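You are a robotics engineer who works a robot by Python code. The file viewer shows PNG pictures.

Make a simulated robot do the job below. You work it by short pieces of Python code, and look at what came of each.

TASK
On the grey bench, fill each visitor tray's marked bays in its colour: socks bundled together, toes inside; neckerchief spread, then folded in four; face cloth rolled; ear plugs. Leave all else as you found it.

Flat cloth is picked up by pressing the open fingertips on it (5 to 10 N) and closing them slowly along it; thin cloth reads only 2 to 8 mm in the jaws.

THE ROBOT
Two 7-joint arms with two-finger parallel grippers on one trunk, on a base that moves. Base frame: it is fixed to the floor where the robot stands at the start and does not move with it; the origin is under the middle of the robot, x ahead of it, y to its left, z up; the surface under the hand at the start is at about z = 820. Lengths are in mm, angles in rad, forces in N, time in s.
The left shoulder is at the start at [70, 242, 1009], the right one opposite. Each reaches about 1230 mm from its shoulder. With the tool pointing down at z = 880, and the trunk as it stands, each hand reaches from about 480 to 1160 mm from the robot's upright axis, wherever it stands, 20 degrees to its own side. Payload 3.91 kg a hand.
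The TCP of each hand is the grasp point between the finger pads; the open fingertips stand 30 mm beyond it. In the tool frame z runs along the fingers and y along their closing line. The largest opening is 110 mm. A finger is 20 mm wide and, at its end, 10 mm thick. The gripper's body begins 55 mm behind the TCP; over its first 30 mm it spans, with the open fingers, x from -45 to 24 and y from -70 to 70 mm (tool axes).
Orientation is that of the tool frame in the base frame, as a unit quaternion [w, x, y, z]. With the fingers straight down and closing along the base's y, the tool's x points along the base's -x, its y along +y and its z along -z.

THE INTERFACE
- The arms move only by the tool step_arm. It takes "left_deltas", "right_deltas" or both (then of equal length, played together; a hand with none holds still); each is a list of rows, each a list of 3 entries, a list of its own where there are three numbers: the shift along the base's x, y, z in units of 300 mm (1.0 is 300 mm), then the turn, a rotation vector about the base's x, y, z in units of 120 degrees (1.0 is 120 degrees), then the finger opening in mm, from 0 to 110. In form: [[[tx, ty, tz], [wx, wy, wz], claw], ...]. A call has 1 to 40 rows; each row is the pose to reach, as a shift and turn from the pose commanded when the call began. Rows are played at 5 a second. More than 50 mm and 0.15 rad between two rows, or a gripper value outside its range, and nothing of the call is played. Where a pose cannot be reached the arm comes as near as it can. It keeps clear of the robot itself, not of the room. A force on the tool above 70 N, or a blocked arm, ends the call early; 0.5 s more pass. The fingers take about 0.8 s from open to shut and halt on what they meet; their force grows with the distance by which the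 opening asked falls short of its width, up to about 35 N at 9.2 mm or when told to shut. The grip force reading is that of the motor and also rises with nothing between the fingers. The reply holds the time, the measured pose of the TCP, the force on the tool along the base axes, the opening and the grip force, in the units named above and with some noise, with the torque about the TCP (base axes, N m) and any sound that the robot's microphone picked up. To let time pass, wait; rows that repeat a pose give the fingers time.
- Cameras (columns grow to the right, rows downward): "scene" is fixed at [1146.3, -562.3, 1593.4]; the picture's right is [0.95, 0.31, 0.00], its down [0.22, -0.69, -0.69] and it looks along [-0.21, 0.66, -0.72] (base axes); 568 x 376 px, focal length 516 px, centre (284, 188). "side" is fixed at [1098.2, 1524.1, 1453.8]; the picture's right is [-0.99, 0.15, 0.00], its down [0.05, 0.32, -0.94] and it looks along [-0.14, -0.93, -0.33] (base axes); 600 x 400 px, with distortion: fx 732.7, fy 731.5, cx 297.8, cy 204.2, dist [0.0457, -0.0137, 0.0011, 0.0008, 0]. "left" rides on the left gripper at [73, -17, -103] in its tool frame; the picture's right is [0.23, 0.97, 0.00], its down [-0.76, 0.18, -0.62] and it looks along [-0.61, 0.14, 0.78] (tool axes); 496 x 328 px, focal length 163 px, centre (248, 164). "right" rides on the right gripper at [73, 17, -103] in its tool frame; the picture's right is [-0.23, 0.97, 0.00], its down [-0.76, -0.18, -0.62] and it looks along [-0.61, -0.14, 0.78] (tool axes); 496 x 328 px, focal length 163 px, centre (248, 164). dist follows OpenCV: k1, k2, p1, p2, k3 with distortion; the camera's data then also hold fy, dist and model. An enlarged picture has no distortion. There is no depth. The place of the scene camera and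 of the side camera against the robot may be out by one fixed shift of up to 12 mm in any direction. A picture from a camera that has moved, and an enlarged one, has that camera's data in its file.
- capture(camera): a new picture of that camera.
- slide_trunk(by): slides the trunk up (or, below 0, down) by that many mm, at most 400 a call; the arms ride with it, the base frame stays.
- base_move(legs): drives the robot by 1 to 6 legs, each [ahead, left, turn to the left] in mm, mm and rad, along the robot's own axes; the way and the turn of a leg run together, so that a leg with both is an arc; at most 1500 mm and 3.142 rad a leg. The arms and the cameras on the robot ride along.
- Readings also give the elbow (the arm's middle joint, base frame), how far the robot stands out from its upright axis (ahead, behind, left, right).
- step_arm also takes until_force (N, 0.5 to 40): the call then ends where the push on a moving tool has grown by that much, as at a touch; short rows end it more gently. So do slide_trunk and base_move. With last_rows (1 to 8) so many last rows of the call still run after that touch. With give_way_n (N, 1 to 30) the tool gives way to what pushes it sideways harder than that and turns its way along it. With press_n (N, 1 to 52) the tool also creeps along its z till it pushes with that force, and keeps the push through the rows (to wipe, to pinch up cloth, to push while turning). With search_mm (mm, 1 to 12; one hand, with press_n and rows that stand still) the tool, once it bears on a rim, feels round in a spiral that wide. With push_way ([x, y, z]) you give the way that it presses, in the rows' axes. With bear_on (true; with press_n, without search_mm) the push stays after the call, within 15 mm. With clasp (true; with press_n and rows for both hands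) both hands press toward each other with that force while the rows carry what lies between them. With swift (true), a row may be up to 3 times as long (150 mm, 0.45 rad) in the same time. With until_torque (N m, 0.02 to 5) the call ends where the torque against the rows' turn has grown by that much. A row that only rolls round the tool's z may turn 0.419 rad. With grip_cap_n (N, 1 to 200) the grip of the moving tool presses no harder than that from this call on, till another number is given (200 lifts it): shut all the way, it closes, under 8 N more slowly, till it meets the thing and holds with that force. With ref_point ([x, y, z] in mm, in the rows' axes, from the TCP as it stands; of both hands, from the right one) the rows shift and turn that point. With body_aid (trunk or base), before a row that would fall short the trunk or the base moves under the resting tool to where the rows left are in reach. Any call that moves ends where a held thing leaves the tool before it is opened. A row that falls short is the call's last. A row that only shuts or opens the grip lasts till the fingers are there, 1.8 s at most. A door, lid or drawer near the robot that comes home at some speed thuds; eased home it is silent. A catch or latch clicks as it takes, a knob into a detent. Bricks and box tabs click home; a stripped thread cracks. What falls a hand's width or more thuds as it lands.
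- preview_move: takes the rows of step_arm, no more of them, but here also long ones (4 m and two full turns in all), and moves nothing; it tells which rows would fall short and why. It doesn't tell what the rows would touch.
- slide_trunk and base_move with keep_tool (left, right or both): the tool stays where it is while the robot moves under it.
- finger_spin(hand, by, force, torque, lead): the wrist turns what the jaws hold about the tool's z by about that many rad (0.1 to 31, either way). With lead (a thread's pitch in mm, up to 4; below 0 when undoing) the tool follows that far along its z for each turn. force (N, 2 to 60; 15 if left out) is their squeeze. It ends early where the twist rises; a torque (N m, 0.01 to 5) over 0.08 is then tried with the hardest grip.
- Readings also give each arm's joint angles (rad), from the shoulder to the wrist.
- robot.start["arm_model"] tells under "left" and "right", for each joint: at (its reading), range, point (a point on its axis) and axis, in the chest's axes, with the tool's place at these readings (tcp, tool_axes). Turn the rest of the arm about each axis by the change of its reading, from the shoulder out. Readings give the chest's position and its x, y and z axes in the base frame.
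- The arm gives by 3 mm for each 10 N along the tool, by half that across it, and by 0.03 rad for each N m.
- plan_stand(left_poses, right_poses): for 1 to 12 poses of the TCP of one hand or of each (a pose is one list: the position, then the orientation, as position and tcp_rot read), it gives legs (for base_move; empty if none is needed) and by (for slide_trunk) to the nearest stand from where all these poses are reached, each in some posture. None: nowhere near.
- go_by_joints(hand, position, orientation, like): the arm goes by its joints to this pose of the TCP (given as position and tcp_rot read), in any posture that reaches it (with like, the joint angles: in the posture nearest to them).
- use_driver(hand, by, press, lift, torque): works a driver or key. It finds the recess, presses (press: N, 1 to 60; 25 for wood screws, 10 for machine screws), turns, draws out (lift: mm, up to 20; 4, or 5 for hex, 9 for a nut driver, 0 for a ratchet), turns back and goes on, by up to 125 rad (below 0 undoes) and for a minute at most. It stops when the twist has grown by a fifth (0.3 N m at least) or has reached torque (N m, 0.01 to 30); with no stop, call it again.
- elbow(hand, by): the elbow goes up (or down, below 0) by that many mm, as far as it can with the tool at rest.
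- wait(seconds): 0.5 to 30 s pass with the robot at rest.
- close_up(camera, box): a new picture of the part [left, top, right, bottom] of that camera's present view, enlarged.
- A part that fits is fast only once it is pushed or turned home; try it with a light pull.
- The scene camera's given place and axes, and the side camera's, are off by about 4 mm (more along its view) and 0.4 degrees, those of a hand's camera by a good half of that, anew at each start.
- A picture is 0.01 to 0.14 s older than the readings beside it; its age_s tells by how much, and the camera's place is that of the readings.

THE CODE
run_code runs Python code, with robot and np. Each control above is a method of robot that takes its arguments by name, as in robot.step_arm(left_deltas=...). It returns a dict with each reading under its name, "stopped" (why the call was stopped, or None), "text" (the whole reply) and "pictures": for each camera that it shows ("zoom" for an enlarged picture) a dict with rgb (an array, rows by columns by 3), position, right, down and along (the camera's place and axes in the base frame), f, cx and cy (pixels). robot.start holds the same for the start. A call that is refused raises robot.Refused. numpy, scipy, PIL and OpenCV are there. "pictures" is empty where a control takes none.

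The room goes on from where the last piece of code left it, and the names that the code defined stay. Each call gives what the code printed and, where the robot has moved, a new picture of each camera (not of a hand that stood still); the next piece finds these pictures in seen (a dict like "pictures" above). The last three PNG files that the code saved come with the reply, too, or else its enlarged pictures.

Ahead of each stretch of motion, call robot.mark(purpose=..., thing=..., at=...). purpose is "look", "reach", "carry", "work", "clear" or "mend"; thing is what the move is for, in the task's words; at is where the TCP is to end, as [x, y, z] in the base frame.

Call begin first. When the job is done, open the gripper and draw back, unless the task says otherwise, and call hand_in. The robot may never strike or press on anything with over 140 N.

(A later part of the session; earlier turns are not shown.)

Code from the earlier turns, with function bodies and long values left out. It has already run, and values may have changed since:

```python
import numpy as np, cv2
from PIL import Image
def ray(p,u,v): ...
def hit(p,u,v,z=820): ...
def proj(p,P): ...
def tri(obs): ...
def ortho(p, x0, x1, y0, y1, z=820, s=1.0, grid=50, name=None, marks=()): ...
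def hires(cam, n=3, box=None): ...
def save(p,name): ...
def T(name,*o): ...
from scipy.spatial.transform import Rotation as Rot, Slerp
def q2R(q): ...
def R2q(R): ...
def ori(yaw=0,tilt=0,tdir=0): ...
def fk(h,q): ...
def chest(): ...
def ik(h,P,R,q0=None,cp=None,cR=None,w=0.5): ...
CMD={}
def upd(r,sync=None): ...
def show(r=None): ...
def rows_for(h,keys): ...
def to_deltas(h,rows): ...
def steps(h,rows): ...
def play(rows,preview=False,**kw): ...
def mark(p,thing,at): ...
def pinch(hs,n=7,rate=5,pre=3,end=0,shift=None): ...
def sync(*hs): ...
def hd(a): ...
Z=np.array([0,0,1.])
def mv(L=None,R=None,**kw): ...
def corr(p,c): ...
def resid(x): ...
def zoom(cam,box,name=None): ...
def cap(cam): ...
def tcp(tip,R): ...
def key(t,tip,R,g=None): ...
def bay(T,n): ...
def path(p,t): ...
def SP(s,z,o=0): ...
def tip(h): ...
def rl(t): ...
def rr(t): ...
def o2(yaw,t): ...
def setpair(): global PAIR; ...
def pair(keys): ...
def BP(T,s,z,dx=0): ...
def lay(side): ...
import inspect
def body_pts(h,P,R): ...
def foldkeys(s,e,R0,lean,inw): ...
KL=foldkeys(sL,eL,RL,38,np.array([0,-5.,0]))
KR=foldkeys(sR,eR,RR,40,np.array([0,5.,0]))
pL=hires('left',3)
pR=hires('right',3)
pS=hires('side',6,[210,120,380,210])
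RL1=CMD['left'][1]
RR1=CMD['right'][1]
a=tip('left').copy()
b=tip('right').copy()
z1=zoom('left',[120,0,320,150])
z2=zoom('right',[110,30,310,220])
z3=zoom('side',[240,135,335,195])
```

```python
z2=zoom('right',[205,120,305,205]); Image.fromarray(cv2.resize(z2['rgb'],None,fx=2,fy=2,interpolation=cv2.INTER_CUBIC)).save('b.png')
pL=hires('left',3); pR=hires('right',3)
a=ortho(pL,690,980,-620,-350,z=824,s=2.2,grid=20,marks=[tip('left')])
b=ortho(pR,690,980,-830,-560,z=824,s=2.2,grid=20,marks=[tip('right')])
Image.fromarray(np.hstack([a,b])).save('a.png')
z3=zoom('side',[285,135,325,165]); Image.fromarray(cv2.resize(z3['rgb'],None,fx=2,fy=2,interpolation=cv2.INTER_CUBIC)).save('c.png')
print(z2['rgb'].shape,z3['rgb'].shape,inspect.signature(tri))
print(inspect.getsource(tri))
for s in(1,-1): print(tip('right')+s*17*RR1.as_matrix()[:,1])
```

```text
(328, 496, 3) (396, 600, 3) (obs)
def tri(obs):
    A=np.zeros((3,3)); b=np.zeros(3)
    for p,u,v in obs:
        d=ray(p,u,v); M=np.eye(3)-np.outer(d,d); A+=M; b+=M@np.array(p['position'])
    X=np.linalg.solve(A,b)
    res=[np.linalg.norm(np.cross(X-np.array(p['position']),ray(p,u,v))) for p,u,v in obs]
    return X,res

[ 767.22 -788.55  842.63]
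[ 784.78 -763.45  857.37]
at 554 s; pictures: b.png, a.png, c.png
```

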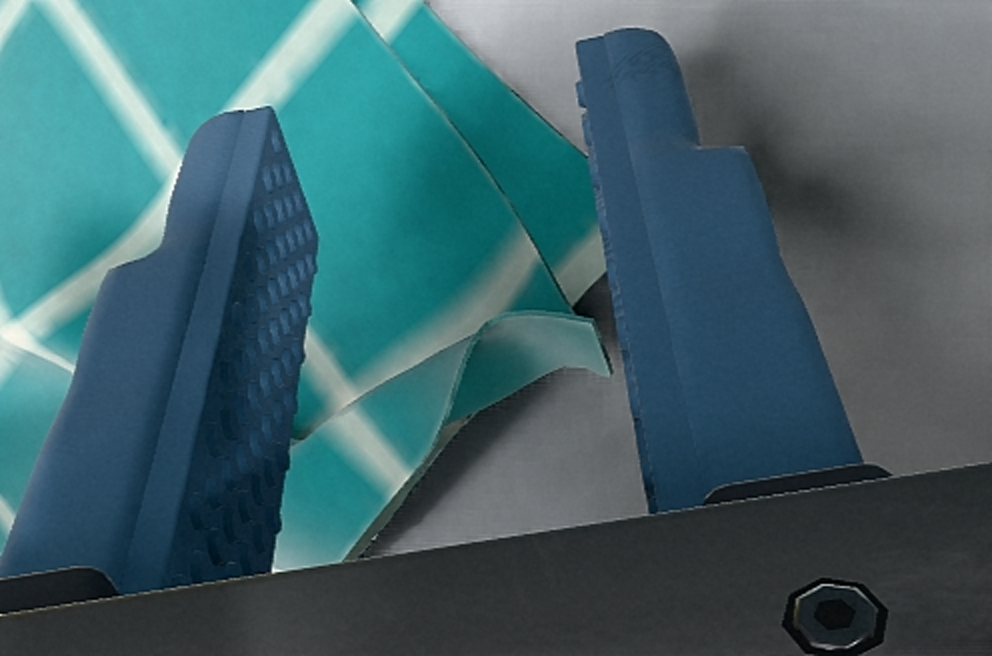

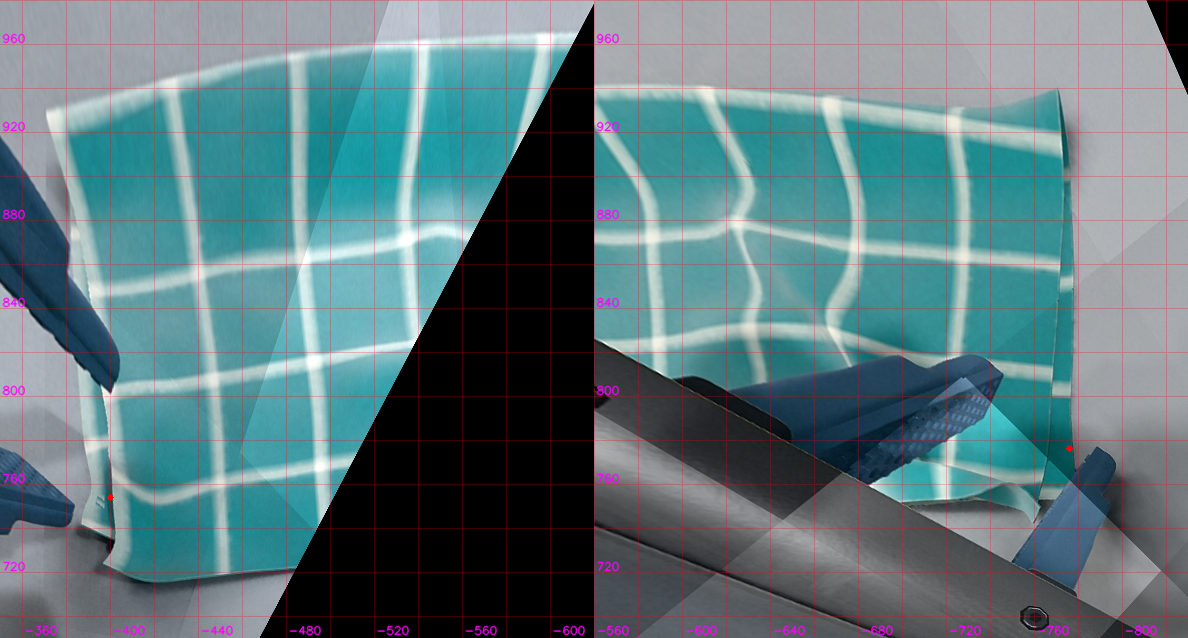

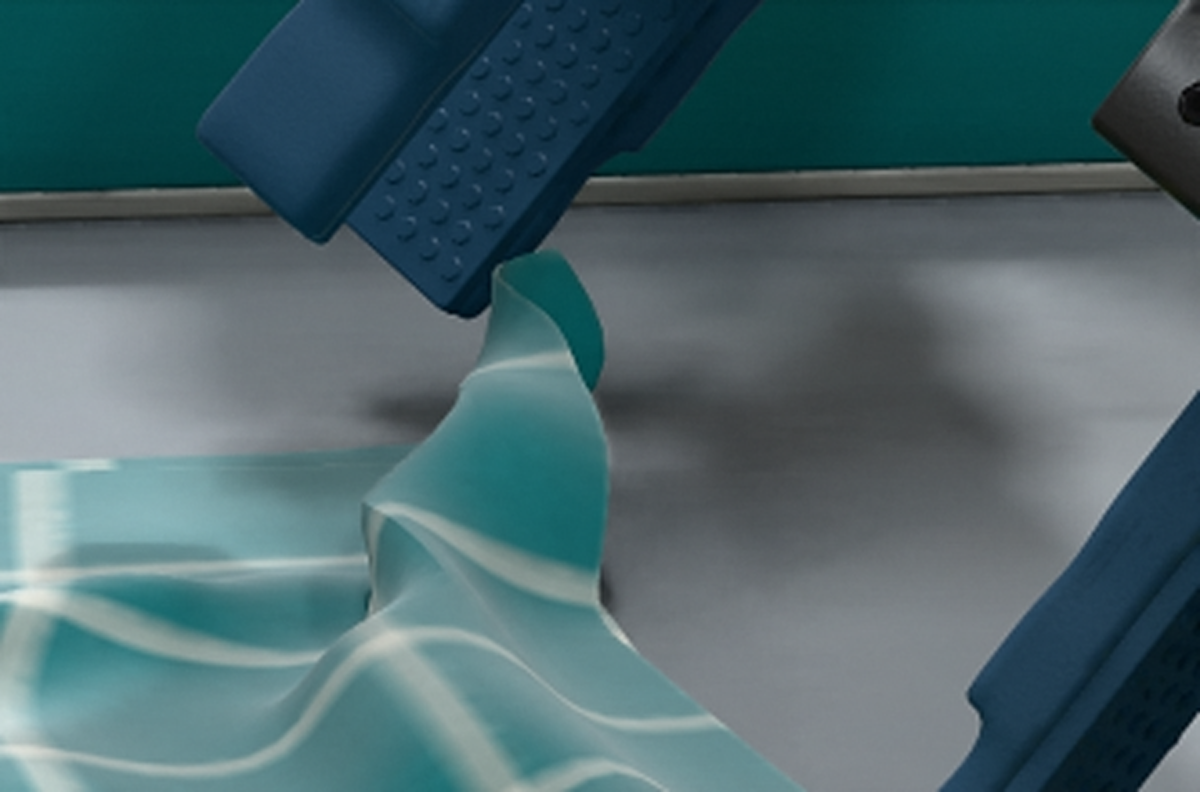

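```python
RLn=ori(2.6); RRn=ori(182.6)
def slerp2(A,B,f): return Rot.from_rotvec((B*A.inv()).as_rotvec()*f)*A
KL=[key(4,[750,-408,868],slerp2(RL1,RLn,.4),38),key(9,[732,-424,862],RLn,40),key(14,[722,-430,848],RLn,40)]
KR=[key(4,[790,-762,856],slerp2(RR1,RRn,.5),38),key(8,[790,-738,848],RRn,40),key(11,[758,-738,841],RRn,40),key(14,[728,-738,838],RRn,40)]
r=mv(L=KL,R=KR,preview=True)
if 'every row' in r['text']:
    mark('mend','teal neckerchief top hem',KR[-1][1])
    r=mv(L=KL,R=KR)
    pL=hires('left',3); pR=hires('right',3)
    a=ortho(pL,680,970,-620,-350,z=823,s=2.2,grid=20,marks=[tip('left')])
    b=ortho(pR,680,970,-830,-560,z=823,s=2.2,grid=20,marks=[tip('right')])
    Image.fromarray(np.hstack([a,b])).save('a.png')
    z3=zoom('side',[240,135,345,200]); Image.fromarray(cv2.resize(z3['rgb'],None,fx=2,fy=2,interpolation=cv2.INTER_CUBIC)).save('c.png')
```

```text
left rows 17 max step 6.9 0.132
right rows 17 max step 11.4 0.141
every row is in reach
t=558.0 stop=None
  L p=[ 721.6 -429.8  876.1] F=[0.4 0.3 0.3] gap=40.1 grip=0.0 q=[ 1.44  0.87 -1.65  2.21  1.38 -1.48  1.4 ]
  R p=[ 727.3 -738.2  866.1] F=[ 0.1 -0.2 -0.1] gap=40.3 grip=0.0 q=[ 1.59  0.84 -1.84  2.2   1.42 -1.35 -1.8 ]
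  | left joints allow a turn about the tool's z of: [4.363, -1.571] right joints allow a turn about the tool's z of: [4.887, -1.047]
at 558 s; pictures: scene, right, left, side, a.png, c.png
```

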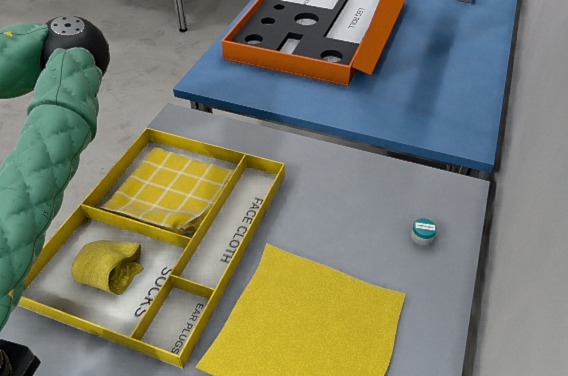

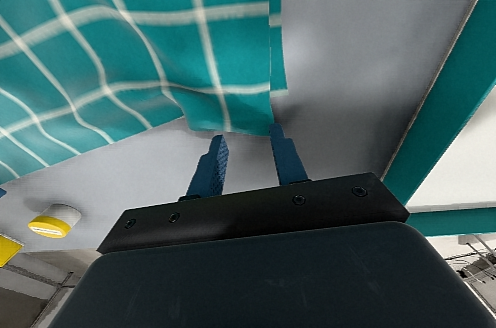

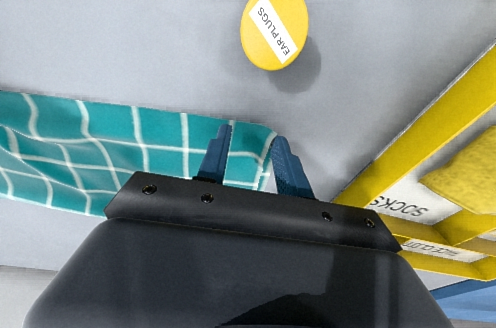

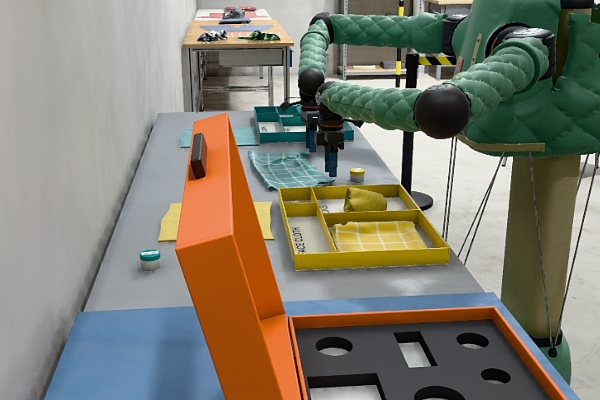

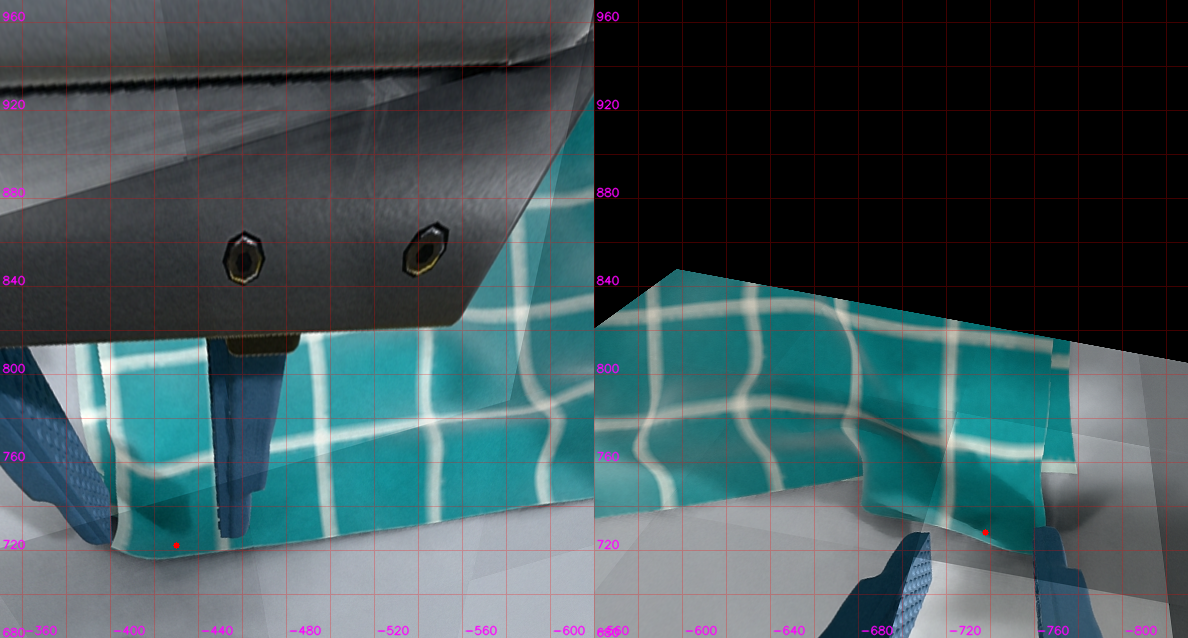

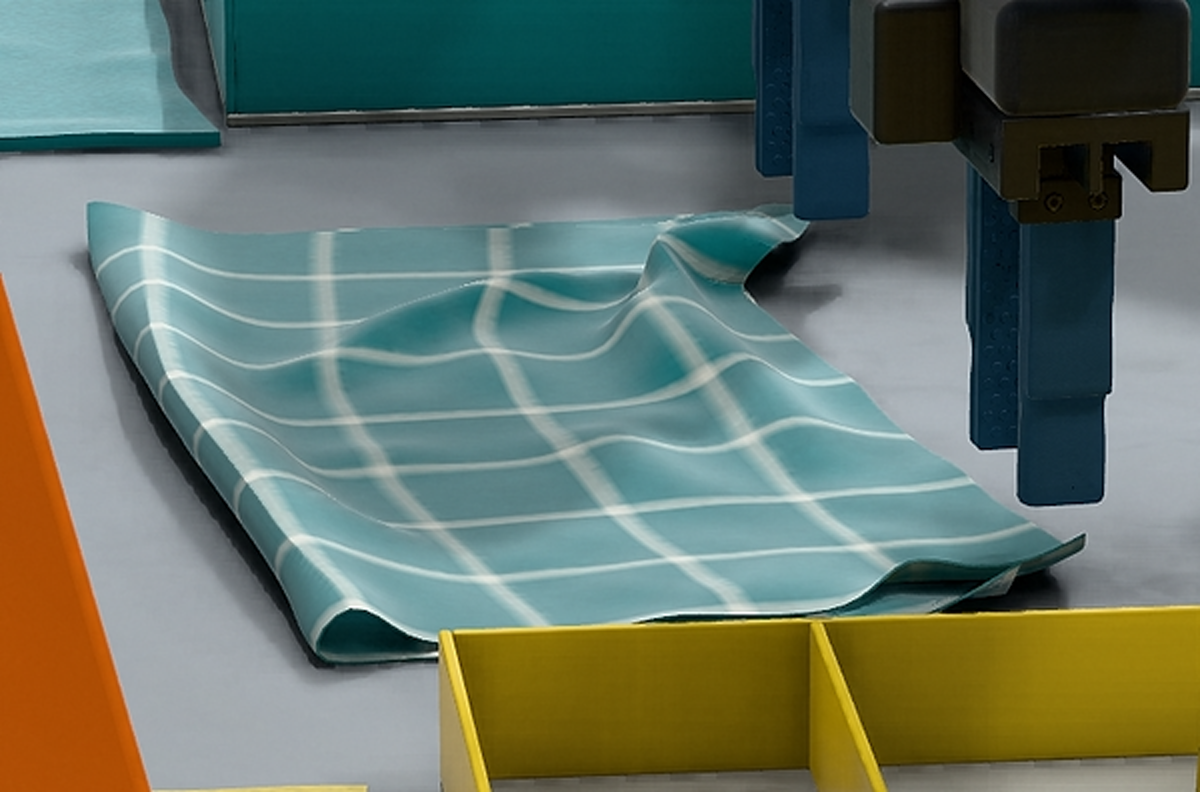

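```python
RRp=ori(176)
gL=np.array([723,-431,822.5]); gR=np.array([735,-731,822.5])
mark('mend','teal neckerchief top hem',tcp(gL,RLn))
mv(L=[key(3,gL+Z*10,RLn,40),key(5,gL,RLn,40)],R=[key(3,gR+Z*12,RRp,40),key(5,gR,RRp,40)])
r=pinch(['left','right'],n=8,rate=4,pre=3,shift={'left':[0,-14,0],'right':[0,8,0]})
z1=zoom('left',[170,70,330,190]); z2=zoom('right',[160,50,320,170])
Image.fromarray(np.hstack([z1['rgb'],z2['rgb']])).save('a.png')
z3=zoom('side',[240,135,345,200]); Image.fromarray(cv2.resize(z3['rgb'],None,fx=2,fy=2,interpolation=cv2.INTER_CUBIC)).save('c.png')
```

```text
t=559.8 stop=None
  L p=[ 722.6 -430.9  851.8] F=[0.1 1.3 3.7] gap=40.1 grip=0.1 q=[ 1.4   0.87 -1.66  2.2   1.34 -1.46  1.39]
  R p=[ 734.4 -731.   851.4] F=[-0.1 -0.3  1.7] gap=39.4 grip=0.0 q=[ 1.57  0.82 -1.85  2.17  1.41 -1.34 -1.69]
  | left joints allow a turn about the tool's z of: [4.363, -1.571] right joints allow a turn about the tool's z of: [4.712, -1.222]
t=562.7 stop=None
  L p=[ 723.  -444.5  851.7] F=[0.3 1.7 7. ] gap=1.9 grip=32.9 q=[ 1.4   0.84 -1.65  2.19  1.34 -1.47  1.41]
  R p=[ 734.4 -722.6  851.2] F=[-0.2 -1.   6.9] gap=2.2 grip=34.6 q=[ 1.57  0.8  -1.85  2.17  1.4  -1.34 -1.68]
  | left joints allow a turn about the tool's z of: [4.363, -1.571] right joints allow a turn about the tool's z of: [4.712, -1.222]
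at 563 s; pictures: scene, right, left, side, a.png, c.png
```

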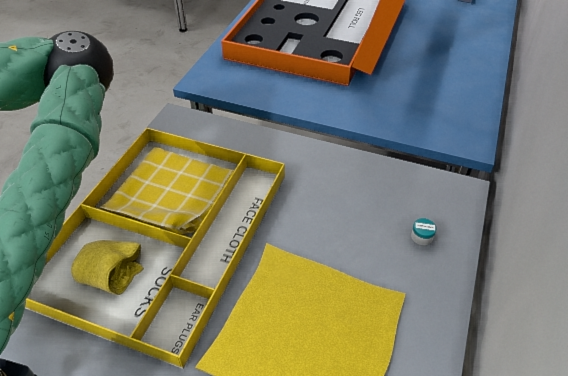

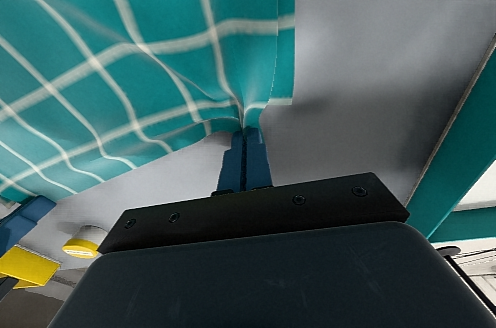

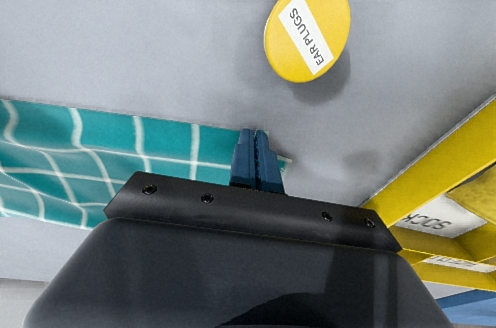

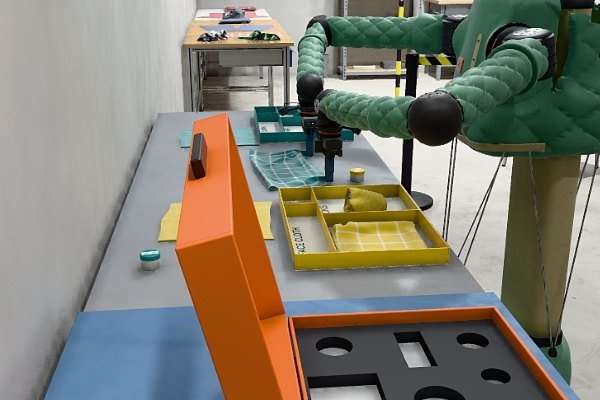

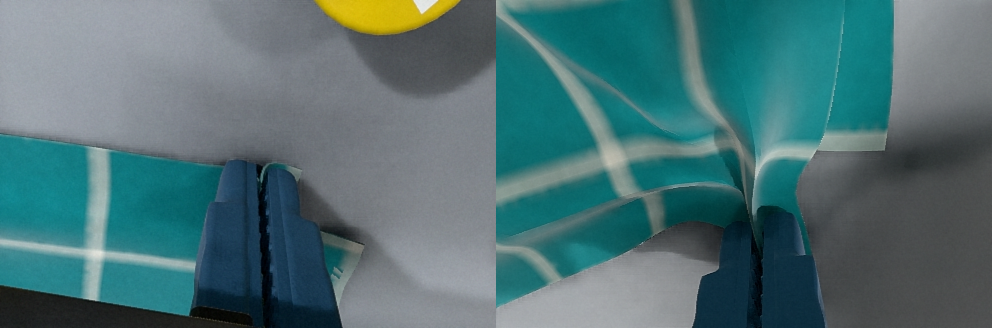

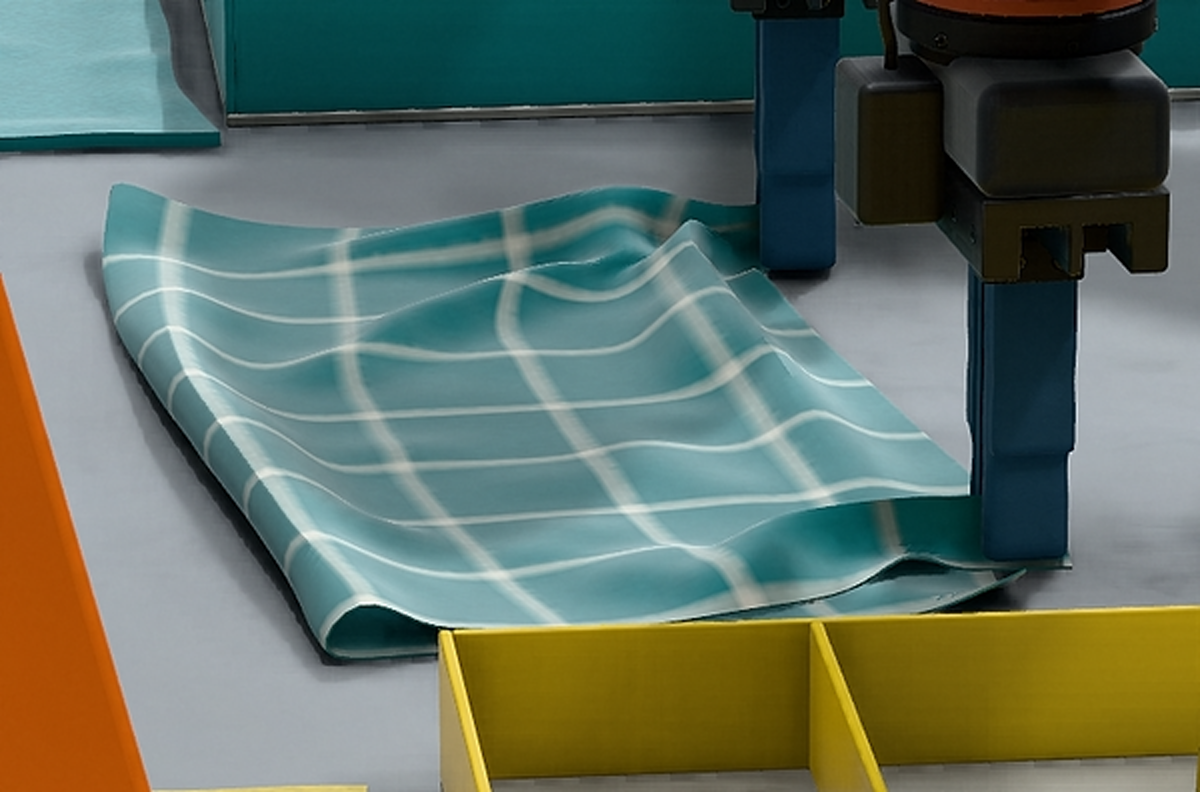

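```python
sync()
RLk=ori(2.0); RRk=ori(180)
def two(K,g=0,Rl=None,Rr=None):
    L=[];R=[]
    for t,x,z,w in K:
        c=np.array([x,-585+ (x-750)*0.03,z]); d=hd(92.2)*w/2
        L.append(key(t,c+d,Rl or RLk,g)); R.append(key(t,c-d,Rr or RRk,g))
    return L,R
KL,KR=two([(2,731,836,279),(5,748,880,280),(9,800,950,281),(13,870,1000,282),(16,925,1010,282),(20,968,985,282)])
r=mv(L=KL,R=KR,preview=True)
if 'every row' in r['text']:
    mark('mend','teal neckerchief first fold',KL[-1][1])
    r=mv(L=KL,R=KR)
    pL=hires('left',3); pR=hires('right',3)
    a=ortho(pL,680,1000,-820,-350,z=822,s=2.2,grid=20)
    Image.fromarray(a).save('a.png')
    z3=zoom('side',[215,95,345,200]); Image.fromarray(cv2.resize(z3['rgb'],None,fx=2,fy=2,interpolation=cv2.INTER_CUBIC)).save('c.png')
```

```text
left rows 20 max step 23.3 0.005
right rows 20 max step 23.3 0.035
every row is in reach
t=567.2 stop=None
  L p=[ 962.1 -437.9 1012.6] F=[0.4 0.8 0.4] gap=1.9 grip=32.7 q=[ 1.59  0.66 -1.52  1.66  1.58 -1.62  1.02]
  R p=[ 973.5 -720.3 1012.5] F=[ 0.2 -0.5 -0.2] gap=2.2 grip=33.6 q=[ 1.72  0.63 -1.71  1.62  1.68 -1.51 -2.15]
  | left joints allow a turn about the tool's z of: [4.014, -1.92] right joints allow a turn about the tool's z of: [5.236, -0.698]
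at 568 s; pictures: scene, right, left, side, a.png, c.png
```

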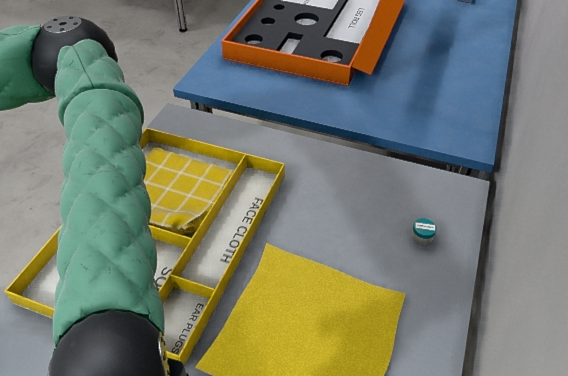

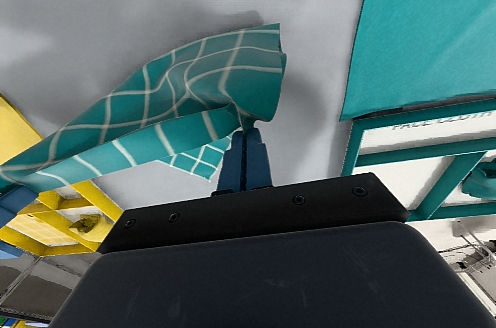

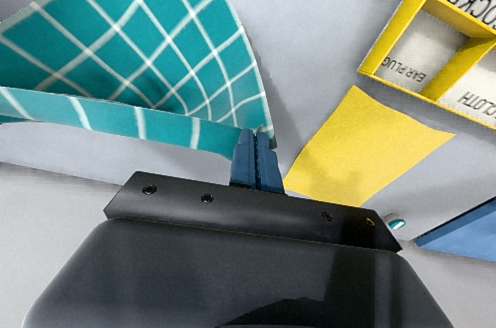

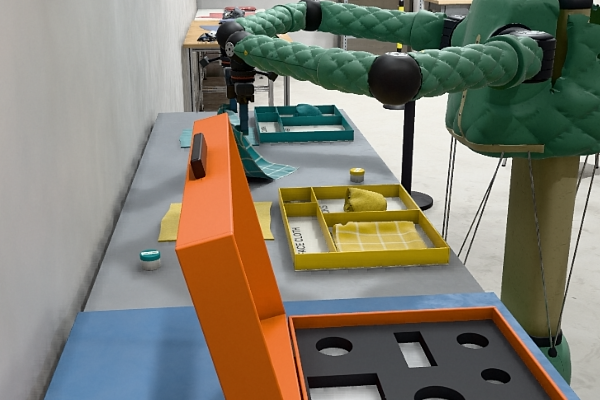

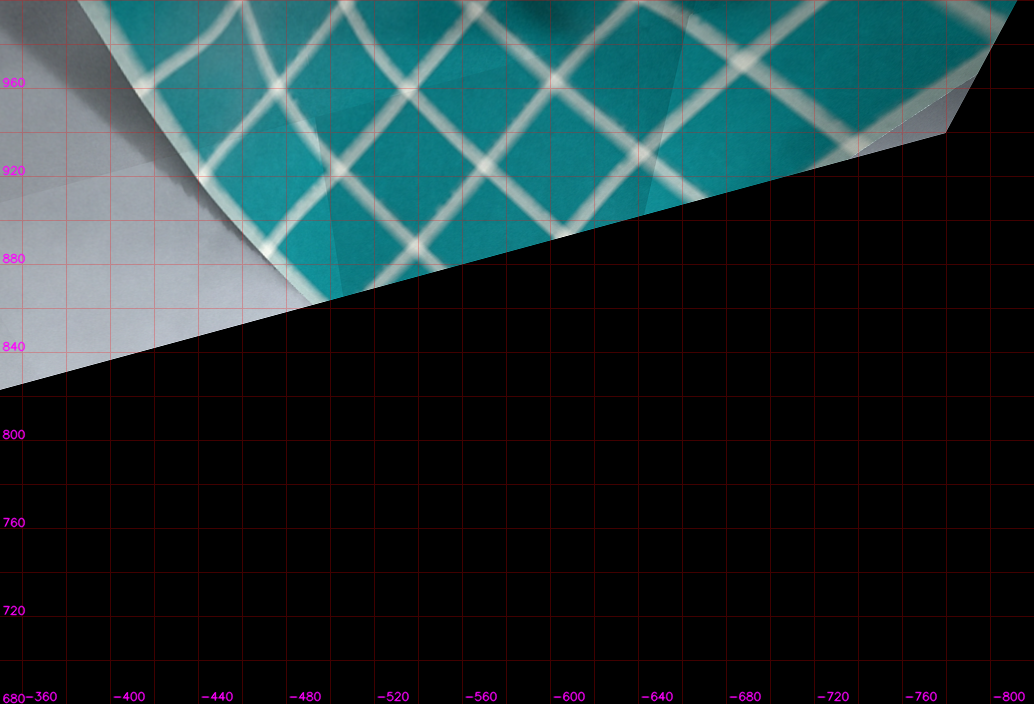

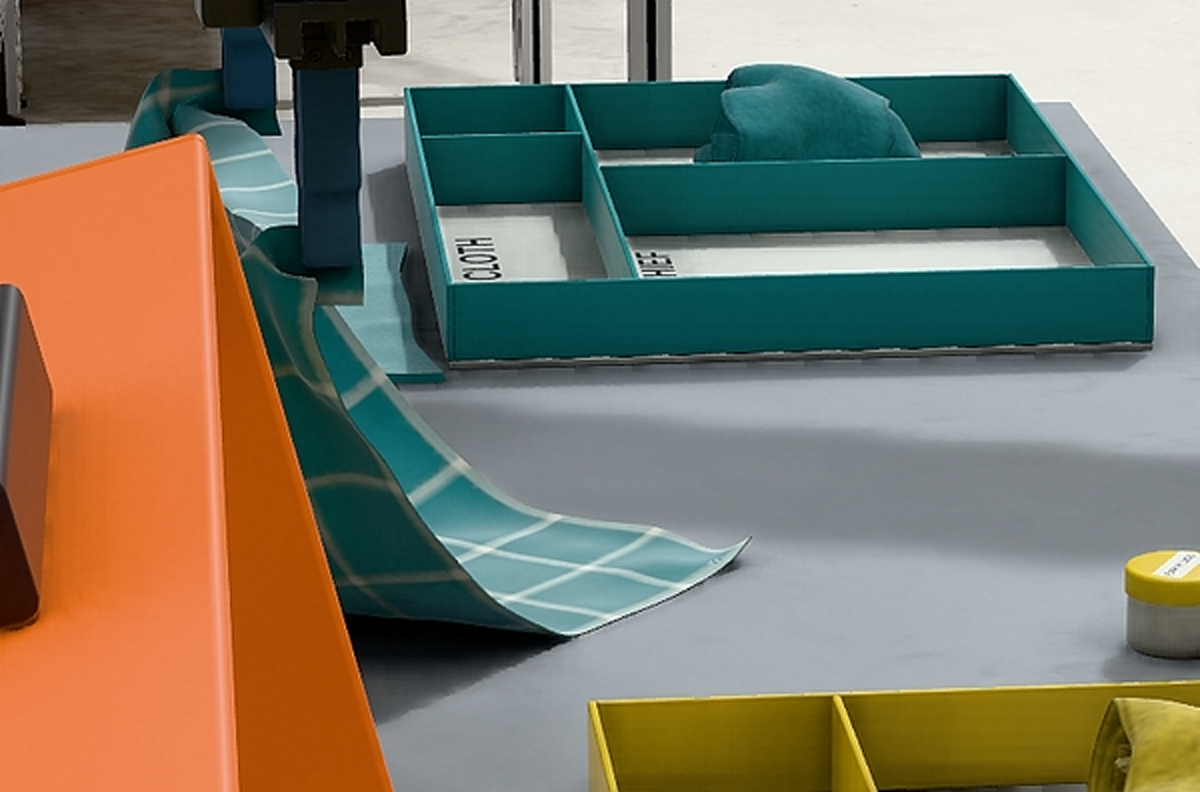

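```python
Image.fromarray(pR['rgb']).save('a.png'); Image.fromarray(pL['rgb']).save('b.png')
z2=zoom('right',[170,60,310,160]); Image.fromarray(cv2.resize(z2['rgb'],None,fx=2,fy=2,interpolation=cv2.INTER_CUBIC)).save('c.png')
```

```text
at 568 s; pictures: a.png, b.png, c.png
```

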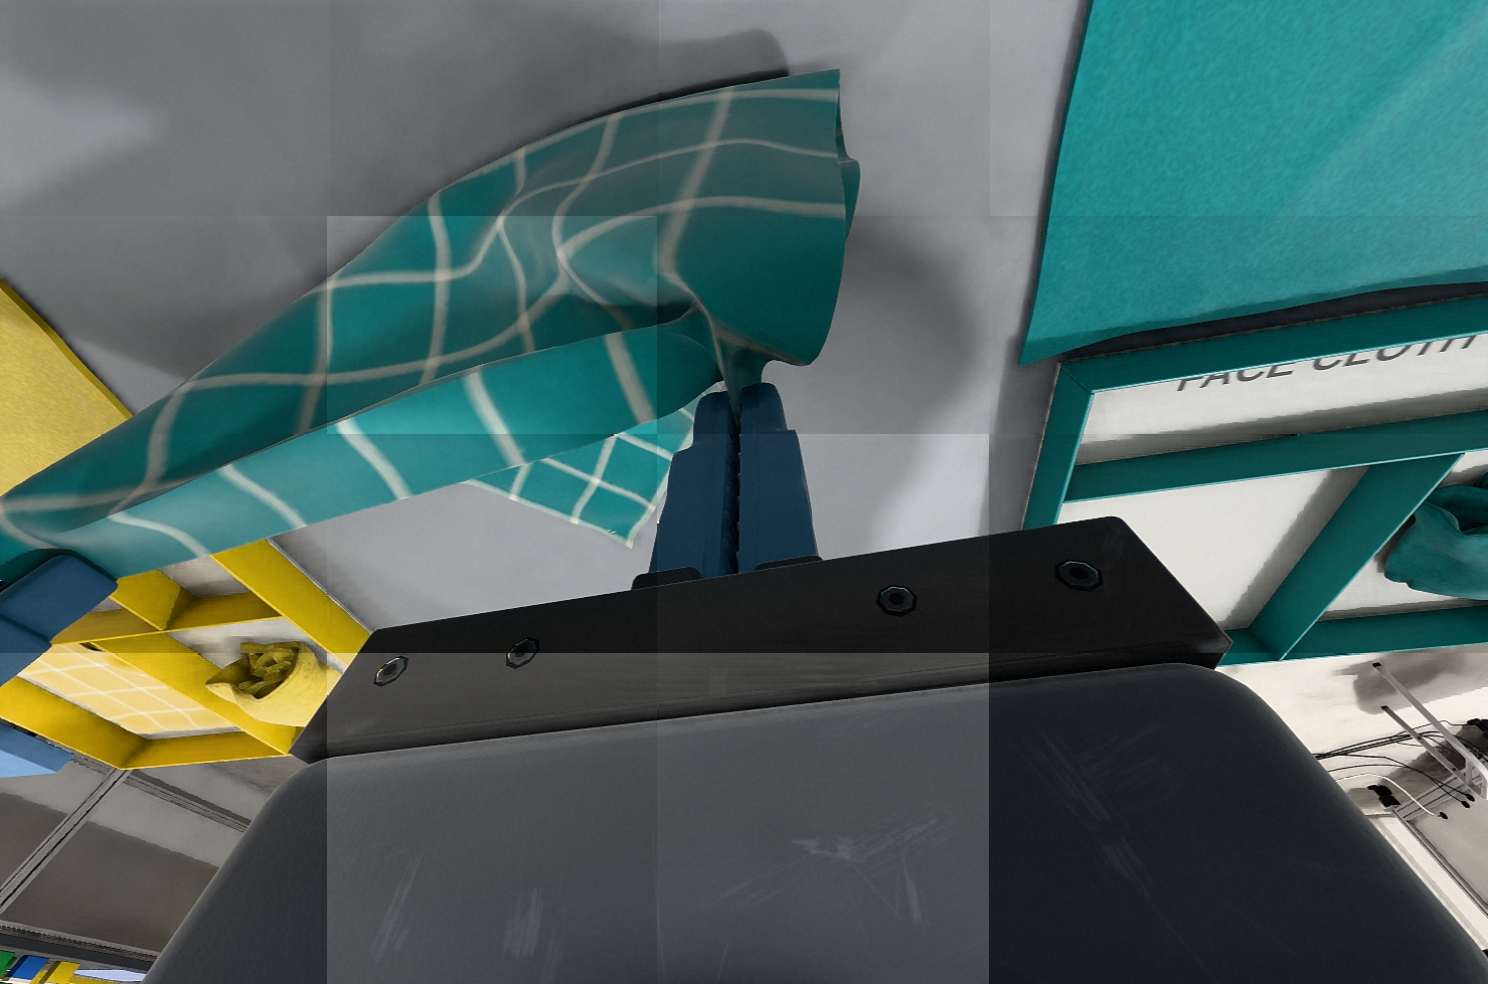

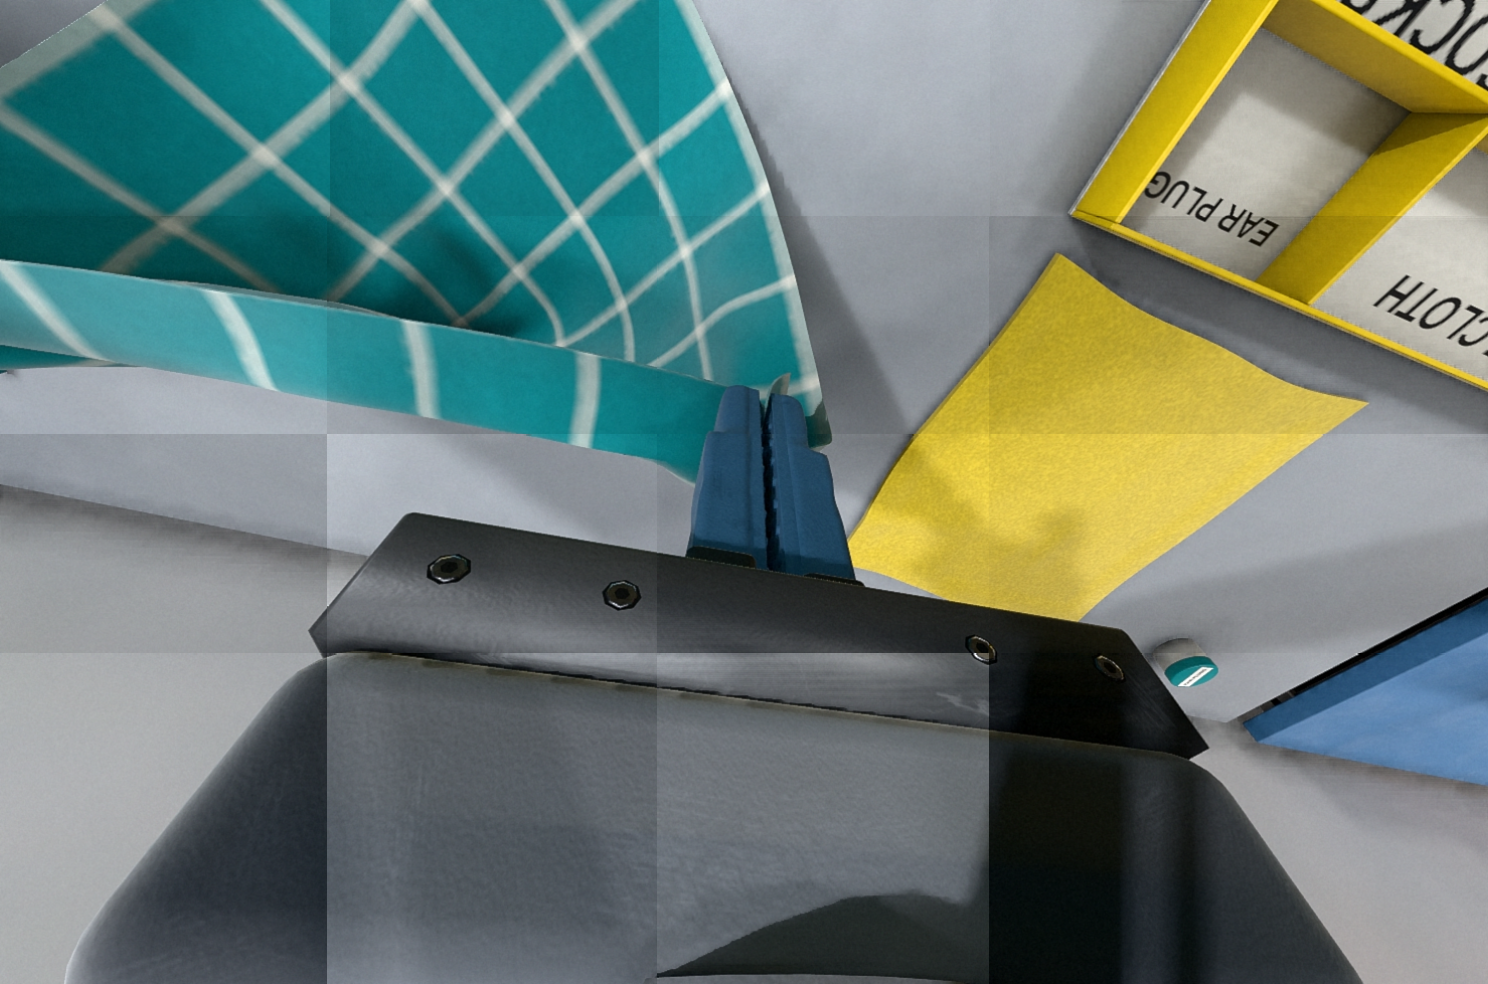

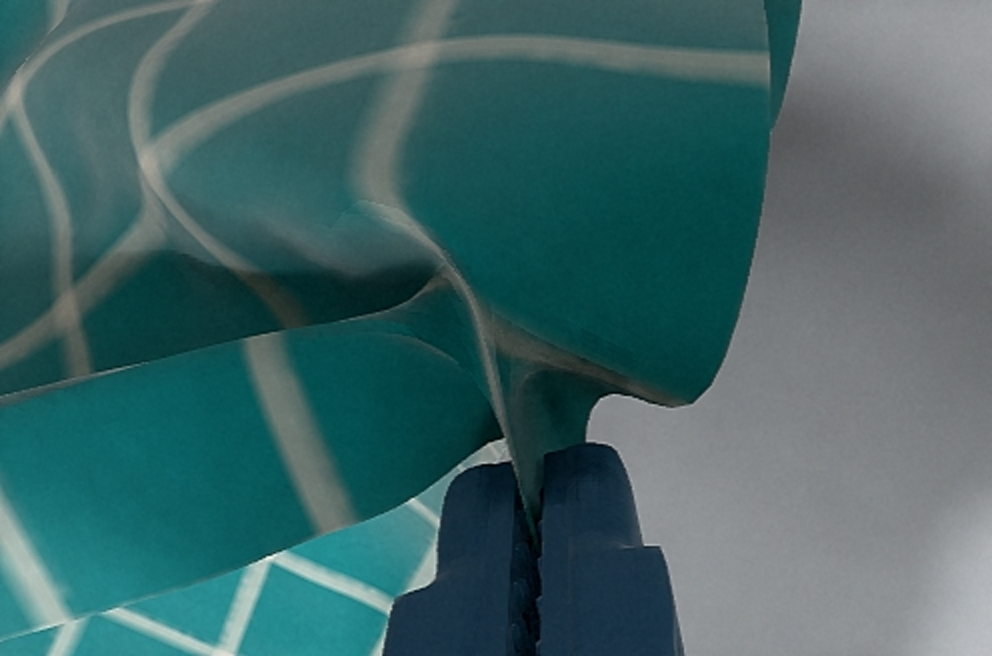

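```python
RLv=ori(-38)
KL=[key(5,[935,-440,1070],ori(-12),0),key(11,[860,-441,1185],ori(-30),0),key(15,[800,-442,1232],RLv,0)]
KR=[key(5,[945,-722,1070],RRk,0),key(11,[870,-724,1185],RRk,0),key(15,[810,-726,1232],RRk,0)]
r=mv(L=KL,R=KR,preview=True)
if 'every row' in r['text']:
    mark('mend','teal neckerchief',KL[-1][1])
    r=mv(L=KL,R=KR)
    pL=hires('left',3); pR=hires('right',3)
    Image.fromarray(pR['rgb']).save('a.png'); Image.fromarray(pL['rgb']).save('b.png')
    pS=hires('side',5,[220,0,370,200]); Image.fromarray(pS['rgb']).save('c.png')
```

```text
left rows 15 max step 25.0 0.065
right rows 15 max step 25.0 0.0
every row is in reach
t=571.1 stop=None
  L p=[ 801.4 -442.1 1258.8] F=[ 0.8 -1.6 -0.2] gap=1.9 grip=31.7 q=[ 1.93  0.75 -1.47  1.91  1.94 -1.8   0.55]
  R p=[ 810.9 -726.7 1258.4] F=[-0.4  1.7 -0.6] gap=2.2 grip=34.3 q=[ 2.    0.74 -1.56  1.89  1.96 -1.75 -1.95]
  | left joints allow a turn about the tool's z of: [3.491, -2.618] right joints allow a turn about the tool's z of: [5.411, -1.047]
at 573 s; pictures: scene, right, left, side, a.png, b.png, c.png
```

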